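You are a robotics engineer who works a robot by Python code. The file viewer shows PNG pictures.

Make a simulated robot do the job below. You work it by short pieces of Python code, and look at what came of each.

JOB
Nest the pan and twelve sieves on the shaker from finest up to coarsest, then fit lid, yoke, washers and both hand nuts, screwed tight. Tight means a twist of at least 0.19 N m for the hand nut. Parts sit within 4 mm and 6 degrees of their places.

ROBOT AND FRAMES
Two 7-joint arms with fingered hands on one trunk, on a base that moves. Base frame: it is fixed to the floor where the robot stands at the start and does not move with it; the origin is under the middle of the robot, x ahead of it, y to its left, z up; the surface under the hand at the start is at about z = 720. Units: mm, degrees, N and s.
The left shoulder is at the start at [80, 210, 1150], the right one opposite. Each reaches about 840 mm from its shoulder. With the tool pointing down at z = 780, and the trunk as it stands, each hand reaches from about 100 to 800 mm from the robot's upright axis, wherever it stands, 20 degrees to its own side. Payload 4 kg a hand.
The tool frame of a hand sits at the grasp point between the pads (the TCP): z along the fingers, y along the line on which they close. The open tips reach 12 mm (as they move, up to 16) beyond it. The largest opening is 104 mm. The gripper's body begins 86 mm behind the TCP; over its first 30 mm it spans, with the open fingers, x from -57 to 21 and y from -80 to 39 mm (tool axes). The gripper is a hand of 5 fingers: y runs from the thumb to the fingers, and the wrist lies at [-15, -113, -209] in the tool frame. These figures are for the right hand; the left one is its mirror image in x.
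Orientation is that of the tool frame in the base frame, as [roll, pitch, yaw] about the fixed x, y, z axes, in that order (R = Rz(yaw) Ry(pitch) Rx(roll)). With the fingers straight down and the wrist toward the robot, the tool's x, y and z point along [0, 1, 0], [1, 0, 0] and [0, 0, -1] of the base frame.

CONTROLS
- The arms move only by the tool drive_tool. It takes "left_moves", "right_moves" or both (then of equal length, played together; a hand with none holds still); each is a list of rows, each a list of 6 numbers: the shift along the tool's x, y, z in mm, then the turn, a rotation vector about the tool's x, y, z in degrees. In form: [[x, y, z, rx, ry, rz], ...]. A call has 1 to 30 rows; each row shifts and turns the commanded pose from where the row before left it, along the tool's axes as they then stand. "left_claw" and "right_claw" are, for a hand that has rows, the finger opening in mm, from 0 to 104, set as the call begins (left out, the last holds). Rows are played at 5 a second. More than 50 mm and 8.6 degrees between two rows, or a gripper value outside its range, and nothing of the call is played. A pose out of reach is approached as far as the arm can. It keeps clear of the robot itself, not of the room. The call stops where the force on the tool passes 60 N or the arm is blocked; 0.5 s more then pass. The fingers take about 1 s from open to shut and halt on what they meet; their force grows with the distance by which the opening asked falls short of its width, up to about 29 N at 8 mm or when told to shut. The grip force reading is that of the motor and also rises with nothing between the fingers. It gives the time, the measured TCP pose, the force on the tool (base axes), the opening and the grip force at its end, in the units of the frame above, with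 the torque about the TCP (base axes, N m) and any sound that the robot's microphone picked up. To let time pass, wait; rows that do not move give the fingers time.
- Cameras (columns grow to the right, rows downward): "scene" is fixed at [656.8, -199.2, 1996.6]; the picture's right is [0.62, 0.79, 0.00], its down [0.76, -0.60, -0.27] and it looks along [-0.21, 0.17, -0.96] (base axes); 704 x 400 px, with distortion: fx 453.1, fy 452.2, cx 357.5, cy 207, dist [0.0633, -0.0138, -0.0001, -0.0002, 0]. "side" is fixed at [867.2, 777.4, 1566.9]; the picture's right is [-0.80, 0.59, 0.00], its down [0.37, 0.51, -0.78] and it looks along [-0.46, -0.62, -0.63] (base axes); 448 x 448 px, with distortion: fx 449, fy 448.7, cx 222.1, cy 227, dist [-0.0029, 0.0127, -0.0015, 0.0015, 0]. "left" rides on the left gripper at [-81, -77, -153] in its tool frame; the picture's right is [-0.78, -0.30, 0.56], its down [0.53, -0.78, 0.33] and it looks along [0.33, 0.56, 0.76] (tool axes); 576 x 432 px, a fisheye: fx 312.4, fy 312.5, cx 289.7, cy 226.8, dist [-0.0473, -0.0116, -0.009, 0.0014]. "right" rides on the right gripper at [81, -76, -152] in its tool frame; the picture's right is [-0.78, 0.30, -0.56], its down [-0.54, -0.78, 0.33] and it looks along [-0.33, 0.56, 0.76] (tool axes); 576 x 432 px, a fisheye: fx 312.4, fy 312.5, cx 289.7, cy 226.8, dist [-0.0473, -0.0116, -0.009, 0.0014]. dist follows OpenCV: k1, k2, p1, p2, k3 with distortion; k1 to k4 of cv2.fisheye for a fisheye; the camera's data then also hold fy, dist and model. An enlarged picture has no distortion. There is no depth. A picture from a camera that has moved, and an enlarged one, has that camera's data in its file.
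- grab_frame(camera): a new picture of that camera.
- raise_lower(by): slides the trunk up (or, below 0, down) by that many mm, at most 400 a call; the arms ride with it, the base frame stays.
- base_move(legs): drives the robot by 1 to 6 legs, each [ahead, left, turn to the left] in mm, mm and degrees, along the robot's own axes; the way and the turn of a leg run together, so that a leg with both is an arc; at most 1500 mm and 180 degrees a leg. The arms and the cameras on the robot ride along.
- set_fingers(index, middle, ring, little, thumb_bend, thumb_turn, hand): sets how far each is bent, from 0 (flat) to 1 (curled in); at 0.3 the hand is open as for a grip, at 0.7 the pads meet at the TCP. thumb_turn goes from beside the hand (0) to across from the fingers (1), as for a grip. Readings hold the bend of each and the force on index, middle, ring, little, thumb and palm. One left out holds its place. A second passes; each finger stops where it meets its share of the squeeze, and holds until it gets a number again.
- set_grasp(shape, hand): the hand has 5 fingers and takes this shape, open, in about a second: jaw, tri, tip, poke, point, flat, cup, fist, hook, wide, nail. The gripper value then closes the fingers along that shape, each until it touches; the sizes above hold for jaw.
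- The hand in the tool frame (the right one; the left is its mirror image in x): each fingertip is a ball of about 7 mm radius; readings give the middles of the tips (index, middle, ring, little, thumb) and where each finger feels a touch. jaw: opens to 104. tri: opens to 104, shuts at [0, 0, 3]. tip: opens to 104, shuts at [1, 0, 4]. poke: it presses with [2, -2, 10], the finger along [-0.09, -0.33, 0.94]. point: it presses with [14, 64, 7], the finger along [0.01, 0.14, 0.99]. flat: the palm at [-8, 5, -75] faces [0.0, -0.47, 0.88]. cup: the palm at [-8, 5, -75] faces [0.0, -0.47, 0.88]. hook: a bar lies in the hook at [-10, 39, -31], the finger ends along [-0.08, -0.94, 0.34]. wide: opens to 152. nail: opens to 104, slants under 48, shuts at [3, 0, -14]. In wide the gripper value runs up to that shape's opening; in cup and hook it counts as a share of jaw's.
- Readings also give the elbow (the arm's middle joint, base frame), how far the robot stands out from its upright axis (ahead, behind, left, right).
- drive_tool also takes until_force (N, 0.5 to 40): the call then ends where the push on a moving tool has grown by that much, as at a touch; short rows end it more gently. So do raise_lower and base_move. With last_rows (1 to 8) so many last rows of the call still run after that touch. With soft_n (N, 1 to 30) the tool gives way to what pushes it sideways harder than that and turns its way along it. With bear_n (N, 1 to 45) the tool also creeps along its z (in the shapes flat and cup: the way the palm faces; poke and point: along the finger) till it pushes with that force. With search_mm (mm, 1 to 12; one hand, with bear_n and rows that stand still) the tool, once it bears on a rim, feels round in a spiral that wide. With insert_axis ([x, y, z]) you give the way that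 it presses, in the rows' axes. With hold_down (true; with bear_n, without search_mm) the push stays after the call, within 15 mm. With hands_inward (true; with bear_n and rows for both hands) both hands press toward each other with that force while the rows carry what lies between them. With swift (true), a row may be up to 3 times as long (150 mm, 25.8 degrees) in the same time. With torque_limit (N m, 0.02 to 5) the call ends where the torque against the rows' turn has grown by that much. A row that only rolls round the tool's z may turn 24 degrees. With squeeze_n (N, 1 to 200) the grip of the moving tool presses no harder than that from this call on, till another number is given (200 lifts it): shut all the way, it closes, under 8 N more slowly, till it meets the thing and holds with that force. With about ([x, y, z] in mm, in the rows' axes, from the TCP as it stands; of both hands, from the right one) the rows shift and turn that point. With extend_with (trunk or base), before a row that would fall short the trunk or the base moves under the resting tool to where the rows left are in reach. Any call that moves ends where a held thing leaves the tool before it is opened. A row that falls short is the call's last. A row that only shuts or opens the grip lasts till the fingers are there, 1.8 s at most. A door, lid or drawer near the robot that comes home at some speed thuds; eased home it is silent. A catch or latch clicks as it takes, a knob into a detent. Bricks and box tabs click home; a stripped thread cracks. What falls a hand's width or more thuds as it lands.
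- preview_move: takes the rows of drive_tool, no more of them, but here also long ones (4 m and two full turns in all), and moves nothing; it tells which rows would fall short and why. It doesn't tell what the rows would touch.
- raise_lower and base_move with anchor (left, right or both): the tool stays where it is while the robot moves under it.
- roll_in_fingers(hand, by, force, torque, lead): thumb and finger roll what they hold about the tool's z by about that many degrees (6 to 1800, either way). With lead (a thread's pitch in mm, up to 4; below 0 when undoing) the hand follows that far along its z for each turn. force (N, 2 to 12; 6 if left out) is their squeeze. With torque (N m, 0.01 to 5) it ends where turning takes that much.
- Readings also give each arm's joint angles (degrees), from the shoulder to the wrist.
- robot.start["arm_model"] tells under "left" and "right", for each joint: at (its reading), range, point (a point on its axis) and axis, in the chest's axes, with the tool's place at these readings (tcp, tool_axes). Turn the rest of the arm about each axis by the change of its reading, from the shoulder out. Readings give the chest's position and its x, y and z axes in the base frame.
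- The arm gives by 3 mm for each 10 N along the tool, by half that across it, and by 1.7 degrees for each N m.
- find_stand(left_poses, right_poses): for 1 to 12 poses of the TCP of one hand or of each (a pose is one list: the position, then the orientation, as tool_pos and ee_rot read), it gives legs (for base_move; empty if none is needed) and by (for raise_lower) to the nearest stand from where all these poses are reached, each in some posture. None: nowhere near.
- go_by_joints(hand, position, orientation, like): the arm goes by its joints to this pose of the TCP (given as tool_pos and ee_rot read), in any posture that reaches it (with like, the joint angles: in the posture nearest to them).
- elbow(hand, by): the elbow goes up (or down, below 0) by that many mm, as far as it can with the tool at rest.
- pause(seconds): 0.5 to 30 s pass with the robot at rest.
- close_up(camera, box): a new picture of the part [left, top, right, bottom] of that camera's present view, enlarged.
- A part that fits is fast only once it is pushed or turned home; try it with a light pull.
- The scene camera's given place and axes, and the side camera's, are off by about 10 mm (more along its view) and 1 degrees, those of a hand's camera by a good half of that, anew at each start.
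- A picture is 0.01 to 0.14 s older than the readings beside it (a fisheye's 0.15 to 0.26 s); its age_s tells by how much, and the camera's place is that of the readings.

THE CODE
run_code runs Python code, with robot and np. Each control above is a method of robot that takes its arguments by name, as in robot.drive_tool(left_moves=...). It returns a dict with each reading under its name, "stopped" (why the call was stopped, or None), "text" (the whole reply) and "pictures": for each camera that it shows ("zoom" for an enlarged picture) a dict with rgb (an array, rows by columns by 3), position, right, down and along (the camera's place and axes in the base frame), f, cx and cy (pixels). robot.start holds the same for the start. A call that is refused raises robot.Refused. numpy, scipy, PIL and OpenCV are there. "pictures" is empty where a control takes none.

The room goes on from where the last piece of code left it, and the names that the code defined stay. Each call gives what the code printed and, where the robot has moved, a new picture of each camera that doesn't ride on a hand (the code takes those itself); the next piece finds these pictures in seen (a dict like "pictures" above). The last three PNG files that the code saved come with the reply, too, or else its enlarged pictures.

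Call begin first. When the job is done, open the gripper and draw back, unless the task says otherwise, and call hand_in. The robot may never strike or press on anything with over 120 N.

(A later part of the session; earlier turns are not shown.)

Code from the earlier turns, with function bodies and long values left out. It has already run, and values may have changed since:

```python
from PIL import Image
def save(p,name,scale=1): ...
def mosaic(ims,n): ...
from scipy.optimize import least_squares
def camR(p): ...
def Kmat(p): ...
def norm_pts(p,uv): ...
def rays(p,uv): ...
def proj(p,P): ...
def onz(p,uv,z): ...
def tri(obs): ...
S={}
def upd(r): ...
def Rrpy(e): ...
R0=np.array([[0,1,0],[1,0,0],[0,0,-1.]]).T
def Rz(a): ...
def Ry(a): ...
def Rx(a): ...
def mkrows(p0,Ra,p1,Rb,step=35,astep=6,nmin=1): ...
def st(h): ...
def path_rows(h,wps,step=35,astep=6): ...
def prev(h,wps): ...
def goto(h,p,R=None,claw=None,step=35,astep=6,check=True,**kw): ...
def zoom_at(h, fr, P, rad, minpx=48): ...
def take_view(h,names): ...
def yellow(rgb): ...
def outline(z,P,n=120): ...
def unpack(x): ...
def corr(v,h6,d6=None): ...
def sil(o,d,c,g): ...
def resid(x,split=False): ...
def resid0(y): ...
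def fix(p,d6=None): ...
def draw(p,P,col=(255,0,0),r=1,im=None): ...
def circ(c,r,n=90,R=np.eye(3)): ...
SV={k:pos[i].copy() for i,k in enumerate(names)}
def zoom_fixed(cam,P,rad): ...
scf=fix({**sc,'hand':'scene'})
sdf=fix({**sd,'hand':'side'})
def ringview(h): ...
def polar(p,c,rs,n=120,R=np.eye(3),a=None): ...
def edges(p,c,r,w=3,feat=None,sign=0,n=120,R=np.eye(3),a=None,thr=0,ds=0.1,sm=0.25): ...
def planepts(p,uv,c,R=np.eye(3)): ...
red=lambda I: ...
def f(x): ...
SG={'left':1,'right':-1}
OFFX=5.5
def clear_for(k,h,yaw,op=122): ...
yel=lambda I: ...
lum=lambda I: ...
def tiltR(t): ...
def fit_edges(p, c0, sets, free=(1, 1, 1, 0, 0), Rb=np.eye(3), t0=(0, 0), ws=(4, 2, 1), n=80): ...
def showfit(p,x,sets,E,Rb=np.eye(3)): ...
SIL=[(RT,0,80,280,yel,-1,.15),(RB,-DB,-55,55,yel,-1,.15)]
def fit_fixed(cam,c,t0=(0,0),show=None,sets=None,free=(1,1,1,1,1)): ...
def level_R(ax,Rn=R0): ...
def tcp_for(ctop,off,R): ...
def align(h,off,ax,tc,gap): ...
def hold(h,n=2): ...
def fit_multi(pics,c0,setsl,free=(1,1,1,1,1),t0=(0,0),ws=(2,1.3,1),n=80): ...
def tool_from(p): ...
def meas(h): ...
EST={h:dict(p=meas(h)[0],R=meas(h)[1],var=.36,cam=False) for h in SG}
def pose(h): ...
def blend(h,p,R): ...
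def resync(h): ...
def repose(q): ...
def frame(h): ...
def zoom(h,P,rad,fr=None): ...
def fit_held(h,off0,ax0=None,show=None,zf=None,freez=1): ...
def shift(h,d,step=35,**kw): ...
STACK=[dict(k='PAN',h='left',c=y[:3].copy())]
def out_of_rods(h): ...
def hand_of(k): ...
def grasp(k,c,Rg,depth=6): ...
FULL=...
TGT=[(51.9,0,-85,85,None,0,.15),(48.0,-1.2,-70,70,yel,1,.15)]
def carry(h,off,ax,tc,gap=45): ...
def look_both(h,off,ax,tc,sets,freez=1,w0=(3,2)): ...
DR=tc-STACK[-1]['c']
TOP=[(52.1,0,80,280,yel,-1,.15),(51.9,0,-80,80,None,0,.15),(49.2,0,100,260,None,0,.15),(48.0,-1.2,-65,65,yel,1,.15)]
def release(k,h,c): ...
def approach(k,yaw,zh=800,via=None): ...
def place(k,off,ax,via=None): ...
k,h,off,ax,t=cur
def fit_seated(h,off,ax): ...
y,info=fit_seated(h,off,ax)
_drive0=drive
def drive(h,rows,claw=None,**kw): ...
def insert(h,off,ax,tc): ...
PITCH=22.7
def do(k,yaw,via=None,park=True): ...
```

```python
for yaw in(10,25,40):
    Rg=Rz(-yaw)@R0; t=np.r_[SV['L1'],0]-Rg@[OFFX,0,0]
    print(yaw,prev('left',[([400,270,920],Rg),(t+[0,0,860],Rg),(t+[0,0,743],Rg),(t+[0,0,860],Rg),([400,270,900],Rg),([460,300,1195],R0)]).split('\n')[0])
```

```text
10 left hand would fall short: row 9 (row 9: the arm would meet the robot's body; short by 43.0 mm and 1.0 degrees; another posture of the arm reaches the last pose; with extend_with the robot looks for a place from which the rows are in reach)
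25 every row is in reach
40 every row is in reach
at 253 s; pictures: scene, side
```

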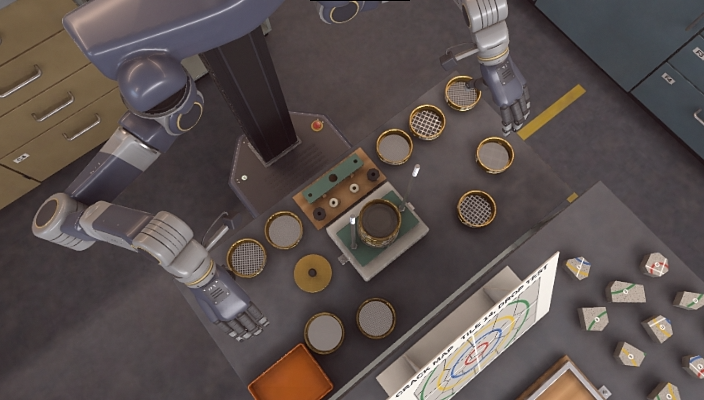

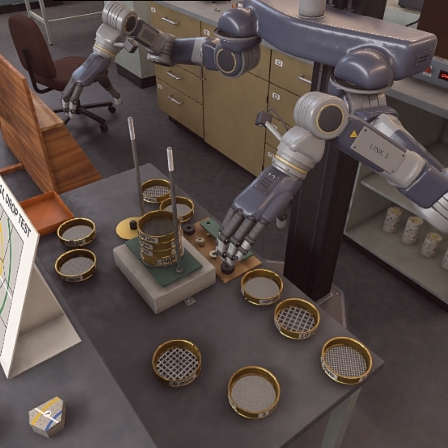

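```python
do('L1',30,via=(410,280))
```

```text
L1 on table [324.85 214.74 750.65] [(88, 88, 0.09), (48, 48, -0.1), (44, 67, -0.01), (68, 68, -0.09), (6, 49, 0.31)] elbow [-10.9, 461.4, 1012.2] clear 36.779021181949695
left t=260.2 pos=[322.0, 209.2, 746.5] rot=[179.7, 0.0, 60.0] F=[0.5, 0.6, 5.3] T=[0.01, 0.1, 0.03] w=97.5 gf=14.4 ff=[7.7, 3.8, 1.9, 0.1, 13.4, 0.0] stop=None [[-6.4, 49.1, -2.2], [10.2, 51.3, 3.7], [25.7, 46.4, 0.0], None, [-0.3, -51.8, -1.4]]
held [ 6.6  -0.63 -2.17] [-2.12 -0.79] [(23, 30, -0.08), (44, 44, 0.0), (45, 50, 0.09), (30, 37, 0.01), (37, 40, -0.11)] [7.8, 4.2, 2.0, 0.0, 13.4, 0.0]
over [348.1, 289.3, 1260.7]
left t=274.4 pos=[489.4, 8.4, 962.8] rot=[-179.2, 2.0, 90.0] F=[-0.8, -0.4, -1.4] T=[-0.01, -0.01, 0.01] w=97.2 gf=13.6 ff=[4.6, 5.0, 2.0, 0.1, 11.2, 0.0] stop=None [357.2, 333.6, 1137.8]
held [ 7.37  0.45 -1.54] [ 0.26 -0.99] [(19, 28, -0.09), (34, 35, -0.01), (51, 54, 0.07), (33, 35, 0.03), (36, 43, -0.11)] -> [490.64  15.77 963.66] [-0.21  2.3 ]
target [489.64  14.84 895.55] [(47, 61, -0.13), (34, 45, 0.06)] | free z [489.9   15.07 894.17] [(56, 67, 0.0), (31, 45, -0.0)]
held [ 6.82  0.09 -1.62] [ 1.6  -1.03] [(19, 29, -0.17), (32, 33, -0.0), (46, 54, 0.08), (32, 37, 0.04), (38, 40, -0.14)] -> [489.67  14.69 939.32] [-0.05  1.39]
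target [489.34  14.89 894.86] [(38, 63, 0.06), (39, 42, -0.01)] | free z [489.35  15.04 894.37] [(41, 64, 0.0), (40, 42, -0.01)]
STOPPED stopped in row 11 (left hand): the force on the tool changed by as much as was asked; the commanded pose now lies on the row's line, as far along as the tool got
after insert: top over target [-0.45  0.1  23.56] tilt [0.66 0.18] by old offset [ 0.2  -0.02 23.12] [(27, 28, -0.06), (46, 58, 0.09), (14, 33, 0.4), (39, 40, -0.08)] [0.18, 0.11, 0.91] True
L1 placed [489.25  15.63 918.03   0.5   -0.73] [(88, 88, -0.01), (53, 67, -0.09), (49, 51, 0.1), (35, 42, 0.01)] left frame [489.12  15.21 919.13] step [-0.35  0.24 23.59] from axis [-0.58  1.31]
at 289 s; pictures: scene, side, sum.png
```

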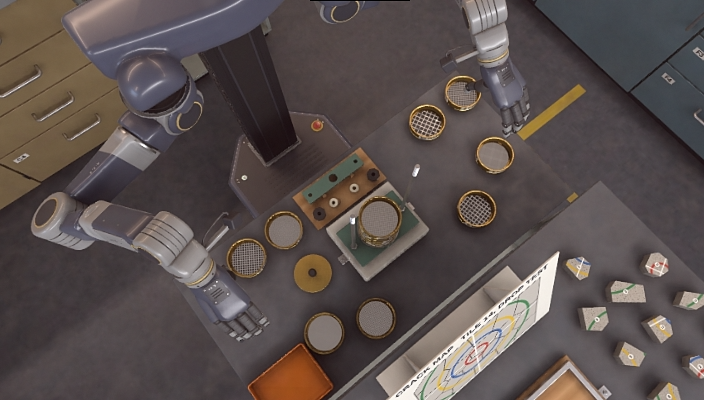

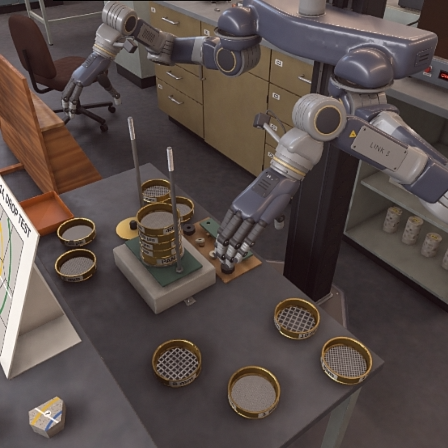

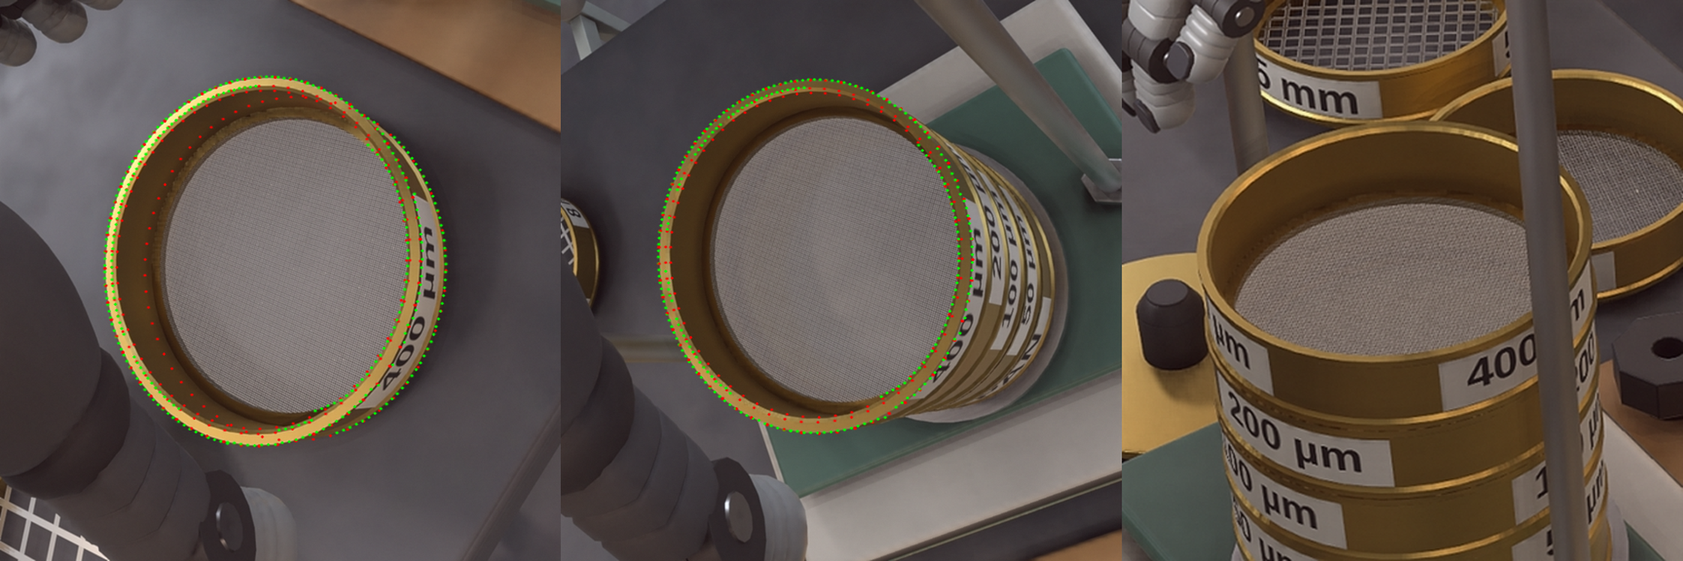

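```python
PITCH=23.0
grasp.__defaults__=(7,)
print(onz(scf,[(303,344),(333,385),(249,388)],755))
print(tri([(scf,(303,344.5)),(sdf,(74,217))]))
for yaw in(0,10,20):
    R=Rz(yaw)@R0; tcp=np.r_[SV['R5'],743]-R@[-OFFX,0,0]
    print(yaw,round(clear_for('R5','right',yaw)),[ (tcp+R@t).round() for t in([6,68,-3],[-28,70,-6],[-44,67,-25],[0,-69,-4])])
```

```text
[[ 605.7  -321.98  755.  ]
 [ 730.85 -320.65  755.  ]
 [ 605.76 -488.48  755.  ]]
(array([ 603.26, -322.91,  747.4 ]), array([3.04, 3.04]))
0 39 [array([ 686., -252.,  746.]), array([ 688., -286.,  749.]), array([ 685., -302.,  768.]), array([ 549., -258.,  747.])]
10 46 [array([ 683., -241.,  746.]), array([ 691., -274.,  749.]), array([ 691., -290.,  768.]), array([ 549., -270.,  747.])]
20 35 [array([ 678., -230.,  746.]), array([ 691., -261.,  749.]), array([ 694., -277.,  768.]), array([ 551., -282.,  747.])]
at 289 s; pictures: none, as the robot has not moved
```

```python
do('R5',15)
```

```text
R5 on table [ 616.37 -263.41  751.1 ] [(55, 56, -0.01), (48, 48, 0.01), (43, 60, 0.0), (52, 55, 0.01), (7, 45, 0.41)] elbow [230.9, -420.6, 1002.5] clear 40.58672454218707
right t=296.0 pos=[615.0, -256.9, 745.1] rot=[-179.8, 0.1, 104.8] F=[-0.3, 0.0, 2.1] T=[-0.03, 0.13, 0.01] w=98.7 gf=14.0 ff=[8.3, 3.8, 1.6, 0.1, 14.5, 0.0] stop=None [[5.3, 47.7, -1.8], [-11.1, 48.1, 4.1], [-24.5, 45.8, 0.5], None, [0.3, -51.4, -4.0]]
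held [-6.13  0.19 -5.42] [-1.09 -1.46] [(14, 27, -0.2), (43, 43, -0.01), (39, 60, 0.01), (29, 32, 0.01), (33, 37, 0.07)] [8.3, 3.5, 1.9, 0.1, 13.6, 0.1]
over [356.1, -252.6, 1259.3]
right t=307.1 pos=[489.9, 21.8, 983.2] rot=[-178.6, 0.9, 90.2] F=[-0.3, 0.4, -1.4] T=[-0.01, 0.01, 0.01] w=96.8 gf=14.0 ff=[7.3, 3.3, 2.7, 0.0, 11.7, 0.1] stop=None [368.5, -292.7, 1162.7]
held [-6.78 -0.07 -4.63] [-1.7  -2.01] [(26, 37, 0.02), (35, 39, -0.09), (47, 66, -0.04), (28, 32, -0.0), (37, 40, 0.08)] -> [490.14  15.11 987.91] [-0.59 -0.75]
target [490.99  16.11 919.34] [(34, 64, -0.03), (37, 50, -0.01)] | free z [491.26  15.62 917.44] [(39, 64, 0.01), (38, 45, -0.01)]
held [-6.74 -0.16 -4.48] [-2.25 -1.98] [(20, 30, -0.03), (32, 33, -0.09), (41, 63, -0.0), (28, 33, 0.01), (35, 40, 0.1)] -> [490.92  15.63 963.65] [ 0.14 -0.48]
target [491.35  16.53 918.39] [(31, 57, 0.13), (39, 47, -0.0)] | free z [491.72  15.93 916.23] [(42, 61, 0.03), (40, 50, -0.03)]
STOPPED stopped in row 10 (right hand): the force on the tool changed by as much as was asked; the commanded pose now lies on the row's line, as far along as the tool got
after insert: top over target [ 0.8   0.45 23.17] tilt [-0.21 -0.34] by old offset [ 0.84  0.42 23.09] [(17, 26, -0.12), (35, 64, -0.08), (29, 32, 0.07), (37, 40, 0.02)] [0.3, -0.02, 0.59] True
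R5 placed [492.48  16.17 941.43  -0.21  -1.13] [(75, 83, -0.01), (52, 66, 0.01), (55, 59, 0.09), (38, 46, 0.0)] left frame [490.21  15.2  941.86] step [ 1.09 -0.01 22.73] from axis [0.51 1.3 ]
at 322 s; pictures: scene, side, sum.png
```

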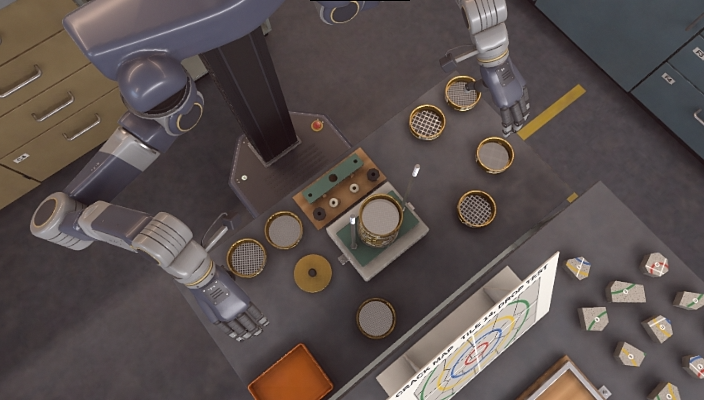

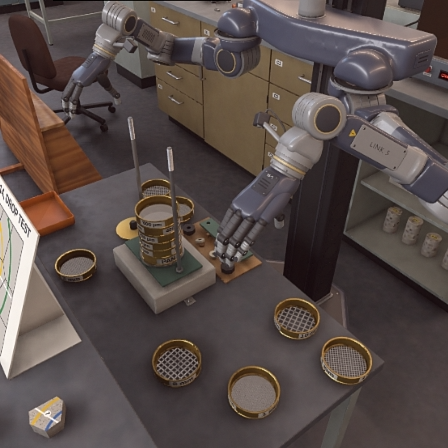

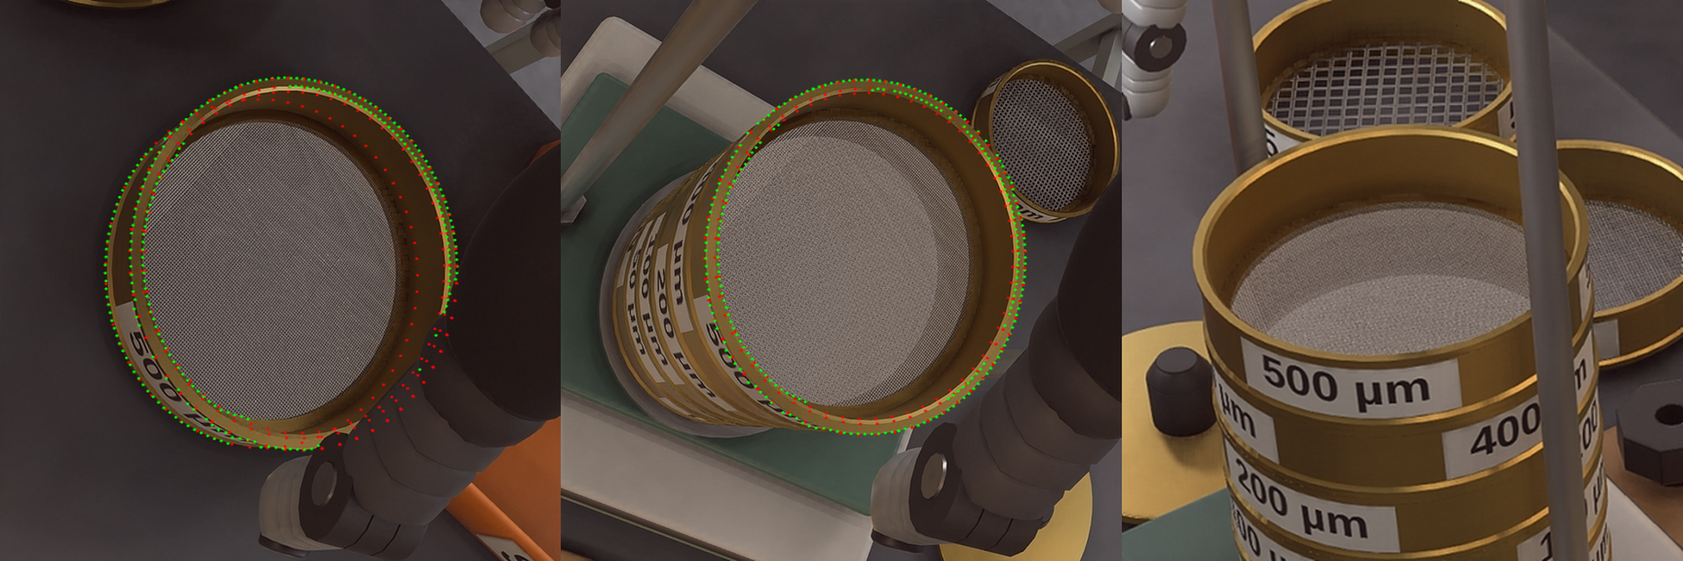

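```python
good=[]
for yaw in(20,30,40):
    Rg=Rz(yaw)@R0; t=np.r_[SV['R1'],0]-Rg@[-OFFX,0,0]
    tx=prev('right',[([410,-280,920],Rg),(t+[0,0,860],Rg),(t+[0,0,743],Rg),(t+[0,0,860],Rg),([410,-280,900],Rg),([460,-300,1195],R0)]).split('\n')[0]
    print(yaw,clear_for('R1','right',yaw),tx)
    if tx.startswith('every'): good.append(yaw)
if 30 in good: do('R1',30,via=(410,-280))
```

```text
20 8.971903226679345 every row is in reach
30 8.40581564578423 every row is in reach
40 12.412502588122237 right hand would fall short: row 8 (row 8: the arm would meet the robot's body; short by 47.0 mm and 6.0 degrees; another posture of the arm reaches the last pose; with extend_with the robot looks for a place from which the rows are in reach)
R1 on table [ 326.09 -184.26  750.8 ] [(53, 54, -0.0), (46, 48, -0.0), (40, 65, -0.0), (45, 50, -0.0), (19, 46, 0.3)] elbow [16.9, -461.0, 996.0] clear 8.40581564578423
right t=330.6 pos=[323.4, -180.4, 744.0] rot=[-180.0, -0.1, 120.0] F=[-0.5, -0.2, 3.3] T=[-0.03, 0.08, 0.02] w=98.0 gf=13.7 ff=[7.1, 2.8, 2.1, 0.1, 12.5, 0.0] stop=None [[5.6, 49.9, -3.3], [-10.2, 51.8, 3.7], [-26.7, 47.7, 0.5], None, [-0.5, -50.1, -4.3]]
held [-6.53  2.45 -4.63] [ 0.86 -0.96] [(15, 31, -0.13), (41, 41, -0.01), (41, 58, 0.29), (24, 32, 0.08), (35, 37, -0.01)] [6.3, 3.3, 3.1, 0.0, 12.2, 0.0]
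over [356.8, -260.3, 1258.1]
right t=343.3 pos=[489.9, 23.9, 1004.5] rot=[-179.1, -0.8, 89.9] F=[0.2, 0.2, -1.8] T=[0.03, 0.01, -0.01] w=99.3 gf=14.4 ff=[7.0, 4.0, 1.8, 0.0, 11.7, 0.1] stop=None [367.8, -289.2, 1158.3]
held [-6.98  1.75 -3.42] [ 1.07 -0.84] [(30, 38, 0.01), (35, 36, -0.1), (53, 68, 0.09), (29, 35, 0.01), (35, 36, -0.01)] -> [ 491.79   16.48 1008.21] [0.07 0.21]
target [491.63  16.25 942.08] [(39, 62, -0.01), (41, 50, 0.02)] | free z [491.67  16.22 941.89] [(40, 61, -0.01), (43, 48, 0.0)]
held [-6.99  1.81 -3.56] [ 1.56 -0.82] [(31, 38, 0.1), (32, 35, -0.1), (48, 67, 0.0), (29, 35, -0.01), (33, 36, 0.0)] -> [492.1   16.26 987.43] [0.04 0.65]
target [491.39  16.69 941.98] [(33, 58, 0.01), (39, 45, 0.01)] | free z [491.09  16.8  942.94] [(40, 60, -0.04), (37, 44, 0.02)]
STOPPED stopped in row 11 (right hand): the force on the tool changed by as much as was asked; the commanded pose now lies on the row's line, as far along as the tool got
after insert: top over target [ 0.94  0.54 23.51] tilt [0.05 0.24] by old offset [ 0.75  0.42 22.95] [(16, 27, 0.0), (45, 58, 0.07), (28, 31, 0.02), (34, 35, -0.05)] [0.27, 0.09, 1.0] True
R1 placed [492.19  16.57 964.65  -0.39  -0.74] [(80, 85, -0.01), (54, 66, -0.02), (55, 56, 0.09), (37, 47, -0.01)] left frame [489.67  15.75 965.36] step [-0.54  0.55 23.49] from axis [-0.03  1.85]
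at 359 s; pictures: scene, side, sum.png
```

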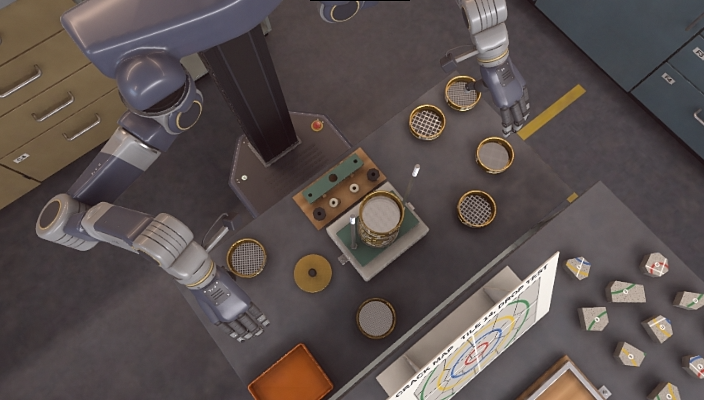

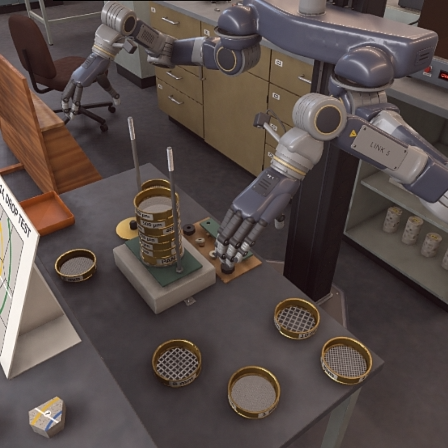

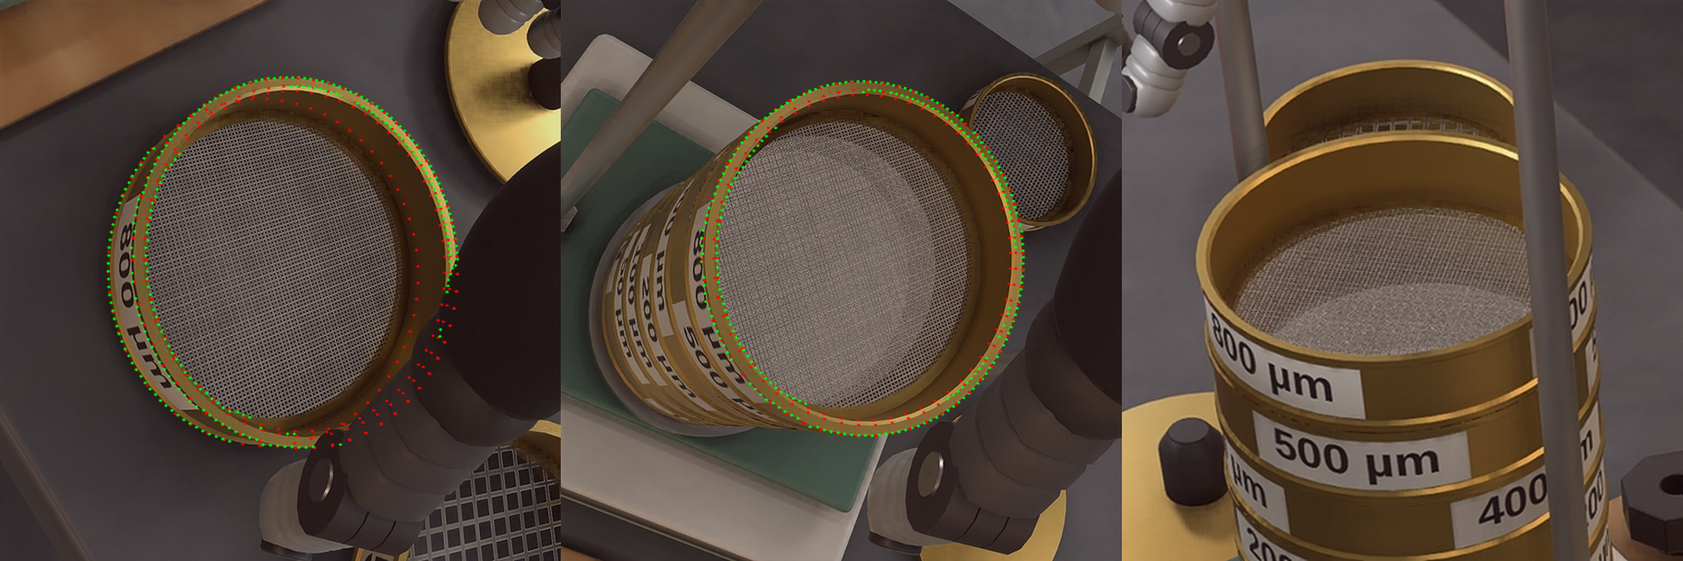

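```python
zsR=fix(zoom_fixed('scene',[492,-67,970],58)); zsL=fix(zoom_fixed('scene',[492,97,970],75)); zsT=fix(zoom_fixed('scene',[492,15,960],62))
def rodpts(x,y): return np.array([[x,y,z] for z in np.arange(810,1135,12.)])
ims=[]
for z,(x_,y_) in((zsR,(492,-67)),(zsL,(492,97))):
    ims.append(draw(z,rodpts(x_,y_),r=1))
ims.append(zsT['rgb'])
save(np.vstack(ims),'a.png',1.4)
save(draw(fix(zoom_fixed('side',[492,15,990],200)),np.r_[rodpts(492,-67),rodpts(492,97)],r=.7),'b.png',2)
```

```text
at 359 s; pictures: a.png, b.png
```

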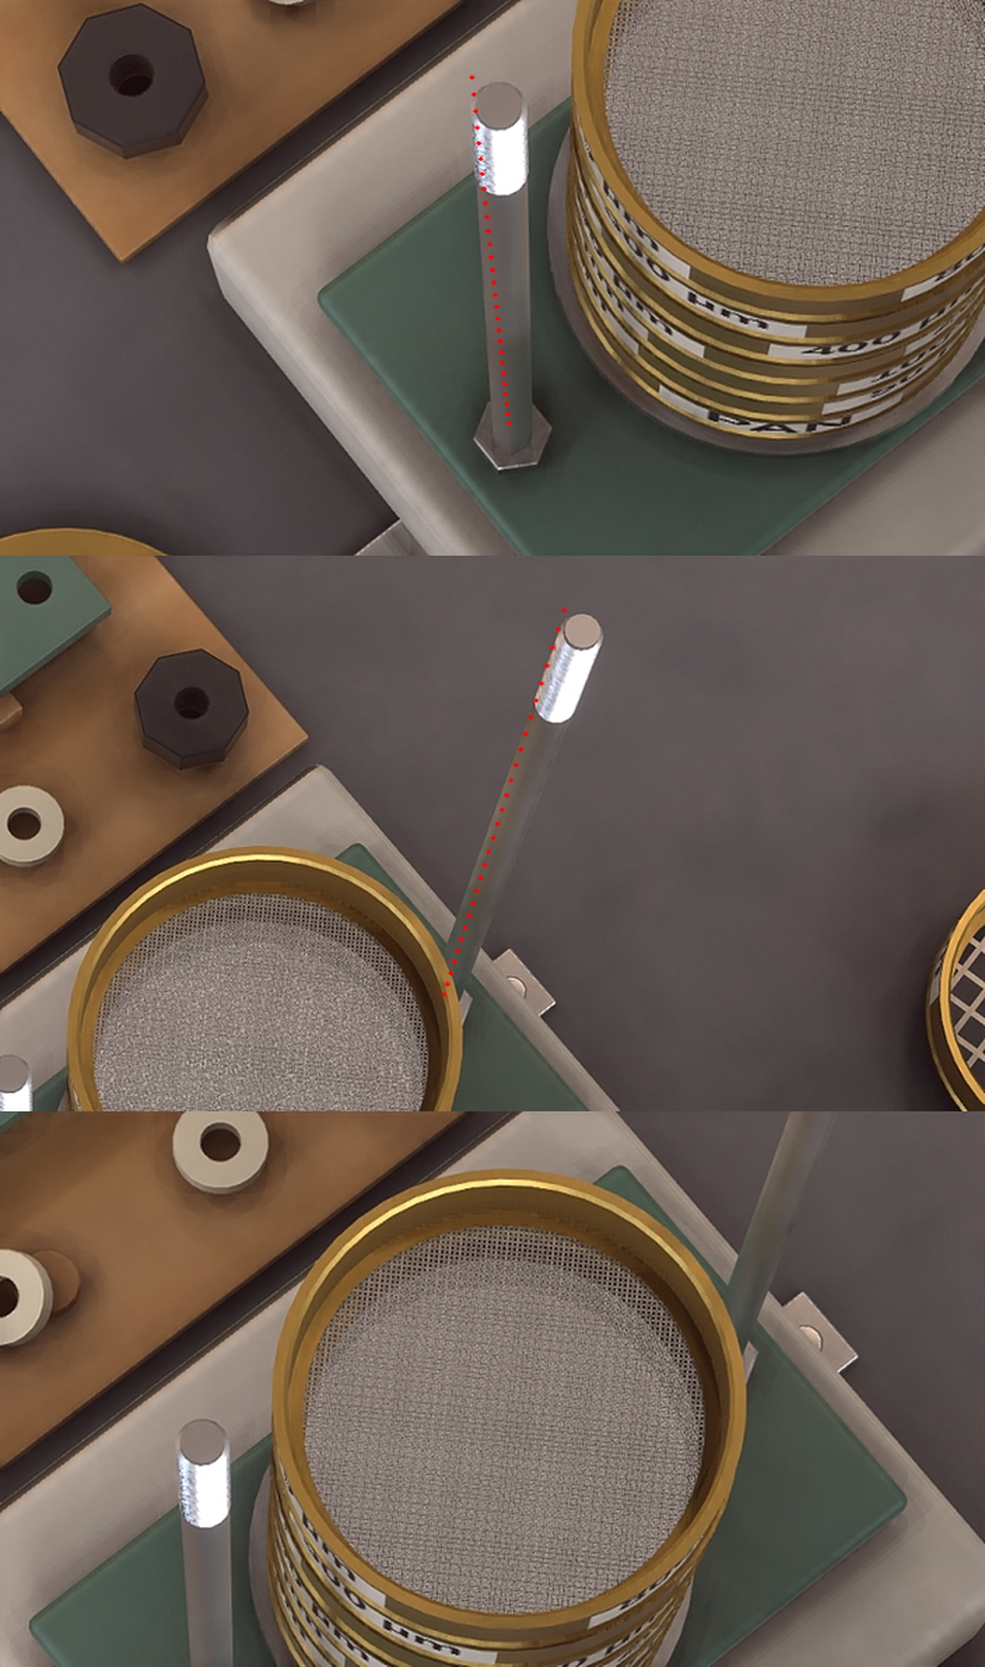

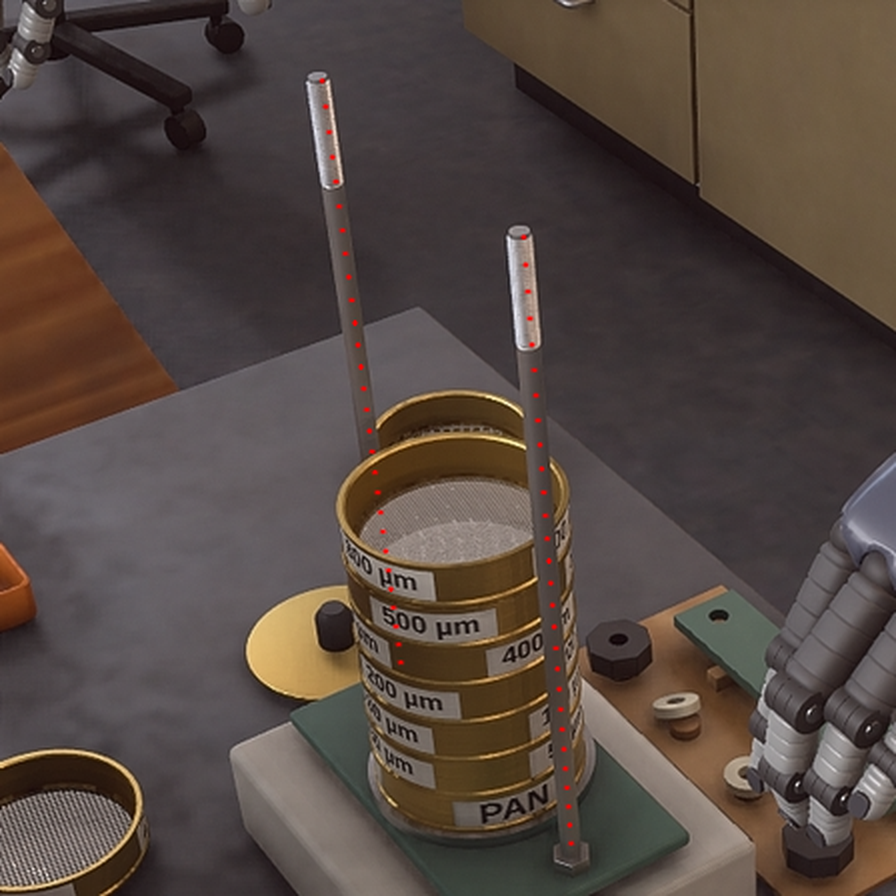

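```python
def fit_circ(p,c0,r0,ws=(1.5,1,.6),feat=None,sign=0,thr=.1,a=None,R=np.eye(3),fixr=False,sm=.2):
    c=np.array(c0,float); r=r0
    for w in ws:
        e=edges(p,c,r,w,feat,sign,n=72,thr=thr,a=a,R=R,ds=.05,sm=sm); X=planepts(p,e,c,R)[:,:2]
        f=lambda x:np.linalg.norm(X-x[:2],axis=1)-(r0 if fixr else x[2])
        s=least_squares(f,[0,0,r],loss='cauchy',f_scale=.12); c=c+R@[s.x[0],s.x[1],0]; r=r0 if fixr else s.x[2]
    return c,r,(int((np.abs(s.fun)<.2).sum()),len(e))
tR=fit_circ(zsR,onz(zsR,(357,75.2),1133),4.3); tL=fit_circ(zsL,onz(zsL,(415.2,53.9),1133),4.3); print(tR,tL,np.linalg.norm(tR[0]-tL[0]))
hexR=onz(zsR,(366.3,310.6),806); print('hex',hexR)
zr=fix(zoom_fixed('scene',[492,15,850],80))
xr,info,E=fit_edges(zr,[493,15,804],[(55.7,0,-75,75,red,-1,.1)],free=(1,1,0,0,0),ws=(3,2,1)); print('ring',xr,info)
midtop=(tR[0]+tL[0])/2
def stack_dev(zt):
    k=(zt-804)/(1133-804); axp=xr[:2]*(1-k)+midtop[:2]*k
    z=fix(zoom_fixed('scene',np.r_[axp,zt],62))
    y,info,E=fit_edges(z,np.r_[axp,zt],[TOP[0],TOP[3]],free=(1,1,0,0,0),ws=(4,2,1))
    y,info,E=fit_edges(z,y[:3],TOP,free=(1,1,0,0,0),ws=(1,.8))
    return y[:2]-axp,info
print(stack_dev(965))
```

```text
(array([ 498.72,  -66.36, 1133.  ]), np.float64(4.338974640577829), (57, 72)) (array([ 498.21,   97.09, 1133.  ]), np.float64(4.289920803702888), (58, 71)) 163.44530564230686
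hex [494.33 -67.63 806.  ]
ring [493.3   14.33 804.     0.     0.  ] [(60, 66, -0.0)]
(array([0.32, 0.91]), [(64, 88, -0.11), (40, 67, 0.13), (61, 67, 0.19), (20, 43, 0.25)])
at 359 s; pictures: 749_zoom.png, 750_zoom.png
```

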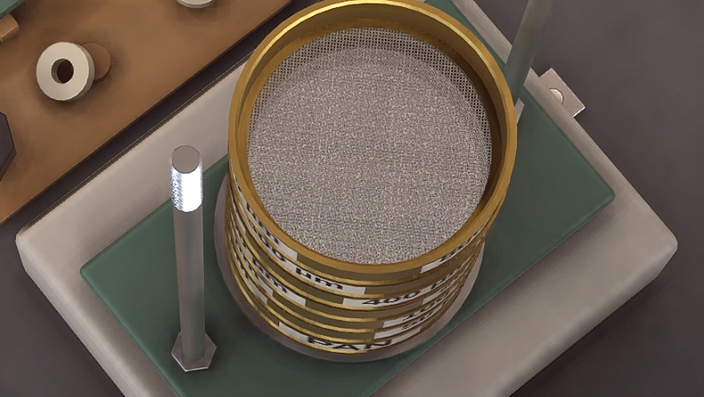

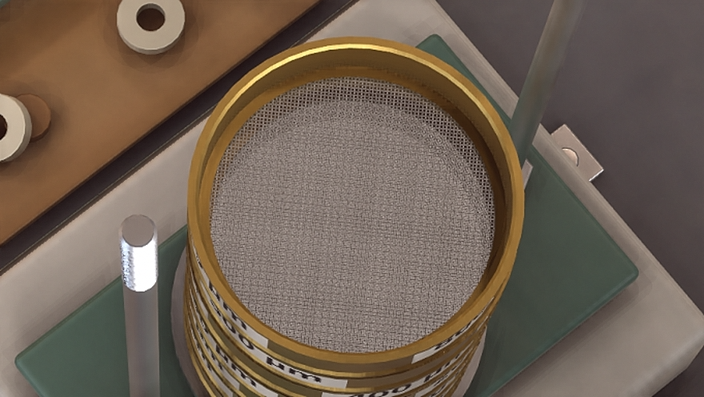

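```python
def place(k,off,ax,via=None):
    h=hand_of(k); tc=STACK[-1]['c']+(DR if h=='right' else 0)
    if via is not None:
        p,R=pose(h); goto(h,[p[0],p[1],860],R); goto(h,[via[0],via[1],900],R)
    carry(h,off,ax,tc,gap=40)
    off,ax,t1,t2=look_both(h,off,ax,tc,TGT)
    assert np.linalg.norm(t1-tc)<3.5 and abs(t2[2]-tc[2])<3.5,'target doubtful'
    t=t1+0.5*(t2-t1)
    align(h,off,ax,t,PITCH+6+16); hold(h)
    off,ax,t1,t2=look_both(h,off,ax,t,TGT)
    assert np.linalg.norm(t1-t)<1.8,'target moved'
    t=(t1+t)/2; t[:2]+=np.clip(-DEV*.5,-.5,.5)-[.25,.15]
    globals().update(cur=(k,h,off,ax,t))
    c,a=insert(h,off,ax,t)
    if abs(c[2]-t[2]-PITCH)<1.9 and np.degrees(np.linalg.norm(a[:2]))<2: release(k,h,c); return True
    print('NOT SEATED'); return False
def do2(k,yaw,via=None):
    global DEV
    ok=do(k,yaw,via)
    if ok: DEV,info=stack_dev(826.5+23.05*(len(STACK)-1)); print('DEV',DEV,info)
DEV=np.array([.3,.9])
do2('L4',0)
```

```text
L4 on table [525.04 424.44 750.23] [(88, 88, 0.1), (48, 48, -0.08), (55, 71, -0.0), (70, 71, -0.01), (4, 48, 0.41)] elbow [114.9, 455.0, 981.8] clear 79.29476487086778
left t=366.3 pos=[525.4, 417.5, 745.5] rot=[179.6, 0.1, 90.1] F=[-0.9, -0.8, 3.4] T=[0.01, -0.19, -0.02] w=95.1 gf=14.1 ff=[12.4, 4.5, 1.4, 0.1, 17.7, 0.0] stop=None [[-4.8, 49.4, -4.2], [11.0, 48.4, 4.6], [26.0, 45.8, -0.5], None, [-1.0, -51.6, -5.2]]
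held [ 6.85 -2.04 -4.44] [-1.3  -0.45] [(20, 25, 0.01), (44, 44, -0.1), (44, 53, 0.1), (32, 35, 0.0), (36, 42, 0.01)] [10.8, 4.2, 1.1, 0.0, 16.7, 0.0]
over [349.7, 288.6, 1260.6]
left t=377.8 pos=[490.5, 8.8, 1030.6] rot=[-179.5, 1.3, 90.3] F=[0.1, 0.5, -1.0] T=[-0.05, -0.01, 0.02] w=96.8 gf=14.1 ff=[6.8, 5.9, 2.2, 0.0, 13.9, 0.1] stop=None [359.7, 319.7, 1165.3]
held [ 6.6  -0.03 -3.27] [ 1.42 -2.04] [(16, 29, 0.0), (40, 40, -0.09), (47, 56, 0.12), (29, 31, 0.01), (37, 43, 0.0)] -> [ 490.67   15.44 1033.48] [-1.6   2.69]
target [488.63  15.49 965.36] [(35, 57, -0.1), (34, 42, -0.01)] | free z [488.99  15.82 963.62] [(38, 52, -0.01), (35, 42, 0.01)]
held [ 6.83 -0.19 -3.25] [ 1.87 -1.82] [(18, 25, 0.01), (31, 33, -0.09), (45, 56, 0.11), (31, 33, 0.0), (38, 42, -0.01)] -> [ 489.33   16.64 1009.1 ] [0.11 0.36]
target [489.5   14.95 964.49] [(33, 64, -0.1), (40, 50, 0.01)] | free z [489.98  15.35 962.7 ] [(49, 63, -0.0), (39, 49, -0.0)]
STOPPED stopped in row 10 (left hand): the force on the tool changed by as much as was asked; the commanded pose now lies on the row's line, as far along as the tool got
after insert: top over target [-0.46  0.29 23.56] tilt [0.07 0.38] by old offset [ 0.56  0.19 22.69] [(24, 30, 0.0), (40, 57, 0.01), (30, 32, 0.0), (38, 40, 0.01)] [0.55, -0.17, 0.78] True
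L4 placed [488.4   14.34 987.11   0.56  -0.65] [(88, 88, -0.0), (50, 69, -0.0), (44, 46, -0.0), (35, 42, -0.0)] left frame [488.19  14.04 988.07] step [-1.47 -1.71 22.71] from axis [-1.51  0.14]
DEV [-1.67  0.13] [(55, 70, -0.07), (35, 68, 0.04), (18, 58, 0.4), (32, 43, -0.03)]
at 397 s; pictures: scene, side, sum.png
```

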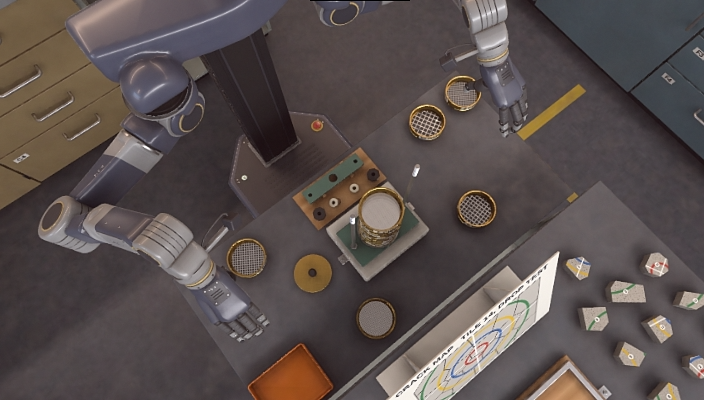

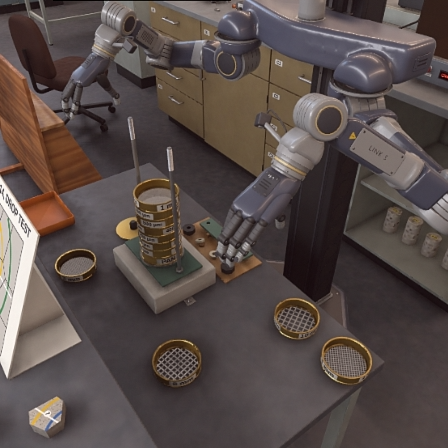

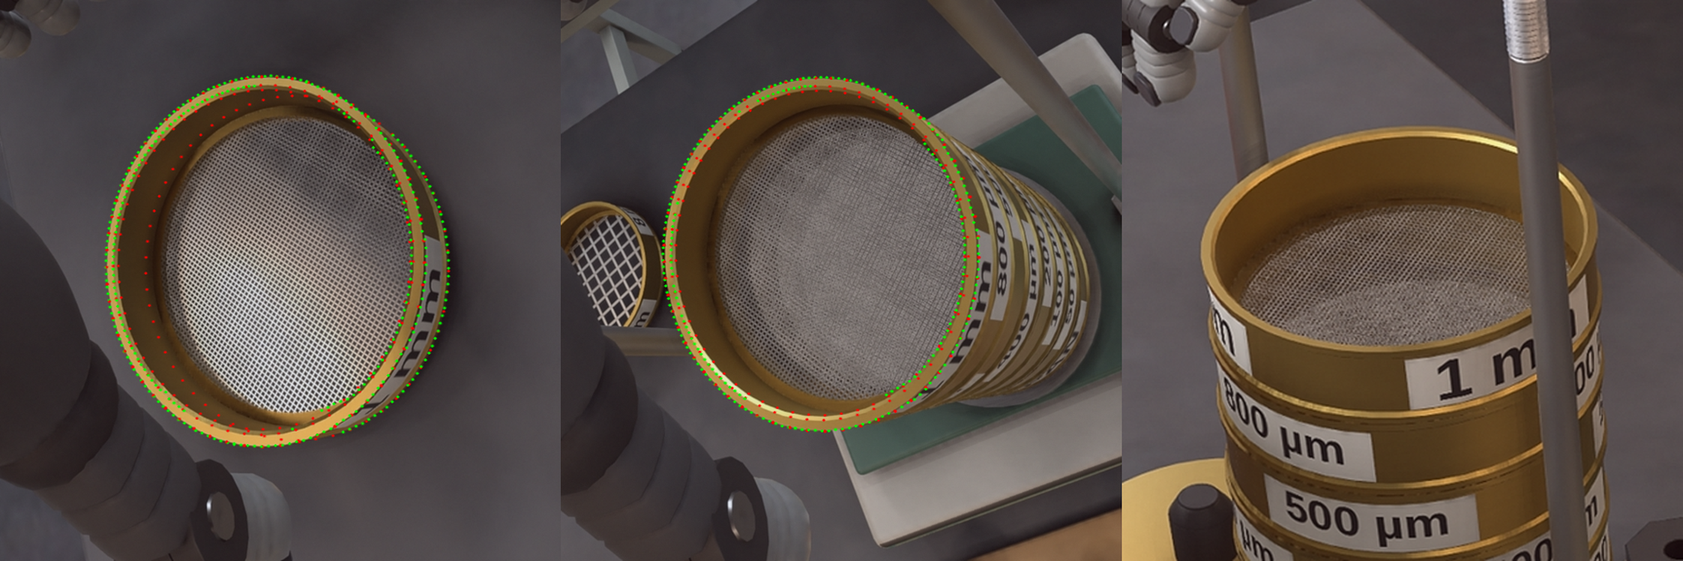

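```python
a=fix(zoom_fixed('scene',[770,-130,850],120)); b=fix(zoom_fixed('side',[770,0,850],200))
ims=[]
for z in(a,b):
    im=z['rgb'].copy()
    for x_,z_,col in((780,880,(255,0,0)),(800,880,(0,255,0)),(800,920,(0,128,255))):
        im=draw(z,[[x_,y_,z_] for y_ in range(-400,400,15)],col,1,im)
    ims.append(im)
save(ims[0],'a.png',1.3); save(ims[1],'b.png',1.7)
```

```text
at 397 s; pictures: a.png, b.png
```

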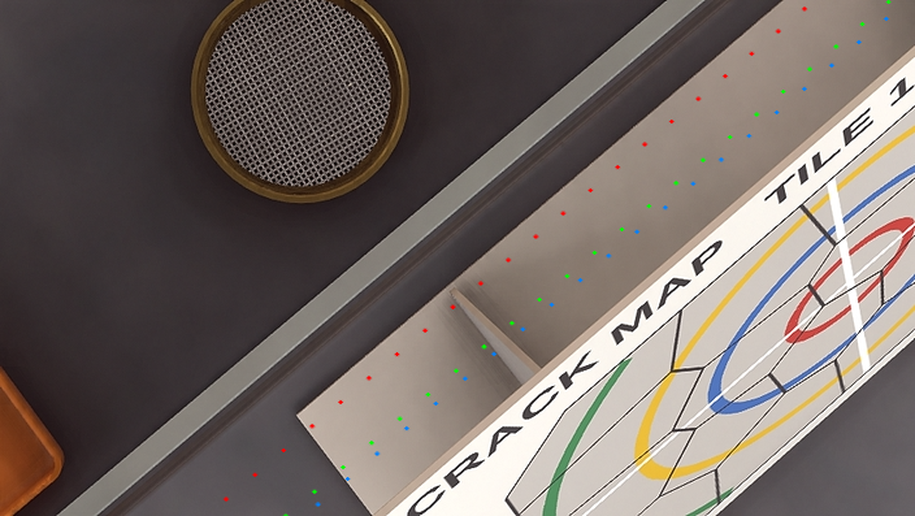

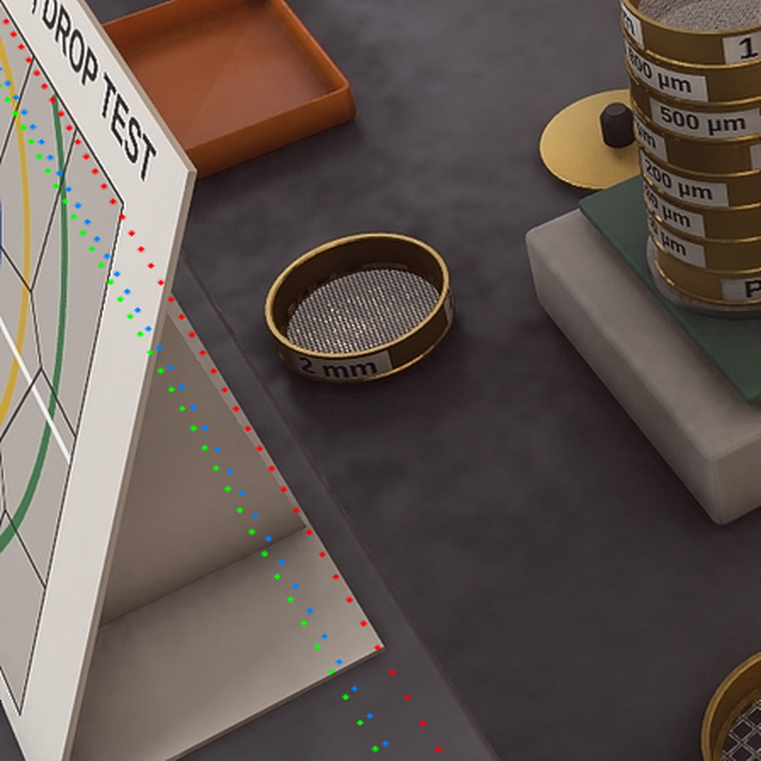

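```python
for yaw in(65,70,75):
    Rg=Rz(yaw)@R0; t=np.r_[SV['R6'],0]-Rg@[-OFFX,0,0]
    print(yaw,prev('right',[([600,-280,920],Rg),(t+[0,0,860],Rg),(t+[0,0,800],Rg),(t+[0,0,743],Rg),(t+[0,0,860],Rg),([600,-280,900],Rg),([460,-300,1195],R0)]))
    print([ (t+Rg@q).round()[:2] for q in([6,68,-3],[-28,70,-6],[-44,67,-25],[-58,40,-80])])
```

```text
65 every row is in reach
right fingertips at the last pose, as now bent (base frame): [[526.0, -295.0, 1195.0], [527.0, -312.0, 1195.0], [527.0, -328.0, 1199.0], [524.0, -344.0, 1218.0], [392.0, -301.0, 1197.0]]
[array([692., -67.]), array([724., -80.]), array([737., -89.]), array([ 738., -119.])]
70 every row is in reach
right fingertips at the last pose, as now bent (base frame): [[526.0, -294.0, 1195.0], [527.0, -311.0, 1195.0], [527.0, -327.0, 1199.0], [524.0, -343.0, 1218.0], [392.0, -301.0, 1197.0]]
[array([686., -66.]), array([719., -75.]), array([733., -84.]), array([ 737., -114.])]
75 right hand would fall short: row 7 (row 7: joint 4 at its end (1 is at the shoulder); short by 9.0 mm and 0.0 degrees; another posture of the arm reaches the last pose; with extend_with the robot looks for a place from which the rows are in reach)
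right fingertips at the last pose, as now bent (base frame): [[526.0, -295.0, 1195.0], [527.0, -312.0, 1195.0], [527.0, -328.0, 1199.0], [524.0, -344.0, 1219.0], [392.0, -301.0, 1198.0]]
[array([680., -65.]), array([713., -72.]), array([728., -79.]), array([ 735., -108.])]
at 397 s; pictures: scene, side
```

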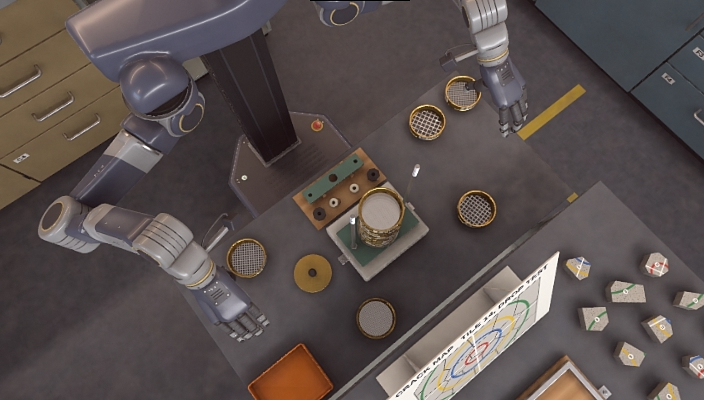

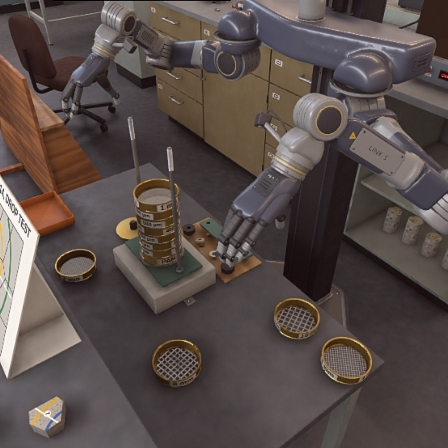

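```python
def trunk(by):
    r=upd(robot.raise_lower(by=by)); resync('left'); resync('right'); print('trunk',S['chest position'],r['stopped']); return r
trunk(-80)
k='R6'; h='right'; Rg=Rz(68)@R0; t=np.r_[SV[k],0]-Rg@[-OFFX,0,0]
goto(h,[600,-280,900],Rg); goto(h,t+[-25,0,840],Rg,claw=120); r=goto(h,t+[0,0,800],Rg,until_force=4); hold(h); print(st(h),S['right_elbow'])
z=zoom(h,np.r_[SV[k],742],56)
x,info,E=fit_edges(z,np.r_[SV[k],750],SIL,free=(1,1,0,0,0),ws=(6,4,2)); x,info,E=fit_edges(z,x[:3],SIL,ws=(2,1)); x,info,E=fit_edges(z,x[:3],FULL,ws=(1.2,1)); print(x,info)
save(showfit(z,x,FULL,E),'table.png',1.2); c=x[:3]
save(zoom_fixed('scene',[700,-130,850],130),'a.png',1.3); save(frame(h),'b.png',1.5)
```

```text
trunk [2.6, 0.7, 1060.9] None
right t=406.6 pos=[667.2, -131.8, 801.3] rot=[179.8, -0.2, 158.1] F=[-0.7, -1.1, -0.1] T=[-0.01, 0.0, 0.01] w=116.0 gf=0.0 ff=[0.0, 0.0, 0.0, 0.0, 0.0, 0.0] stop=None [348.7, -317.1, 981.7]
[ 669.39 -134.58  751.46    0.      0.  ] [(40, 55, -0.01), (48, 48, -0.09), (39, 65, 0.01), (48, 53, 0.09), (11, 49, 0.31)]
at 407 s; pictures: scene, side, table.png, a.png, b.png
```

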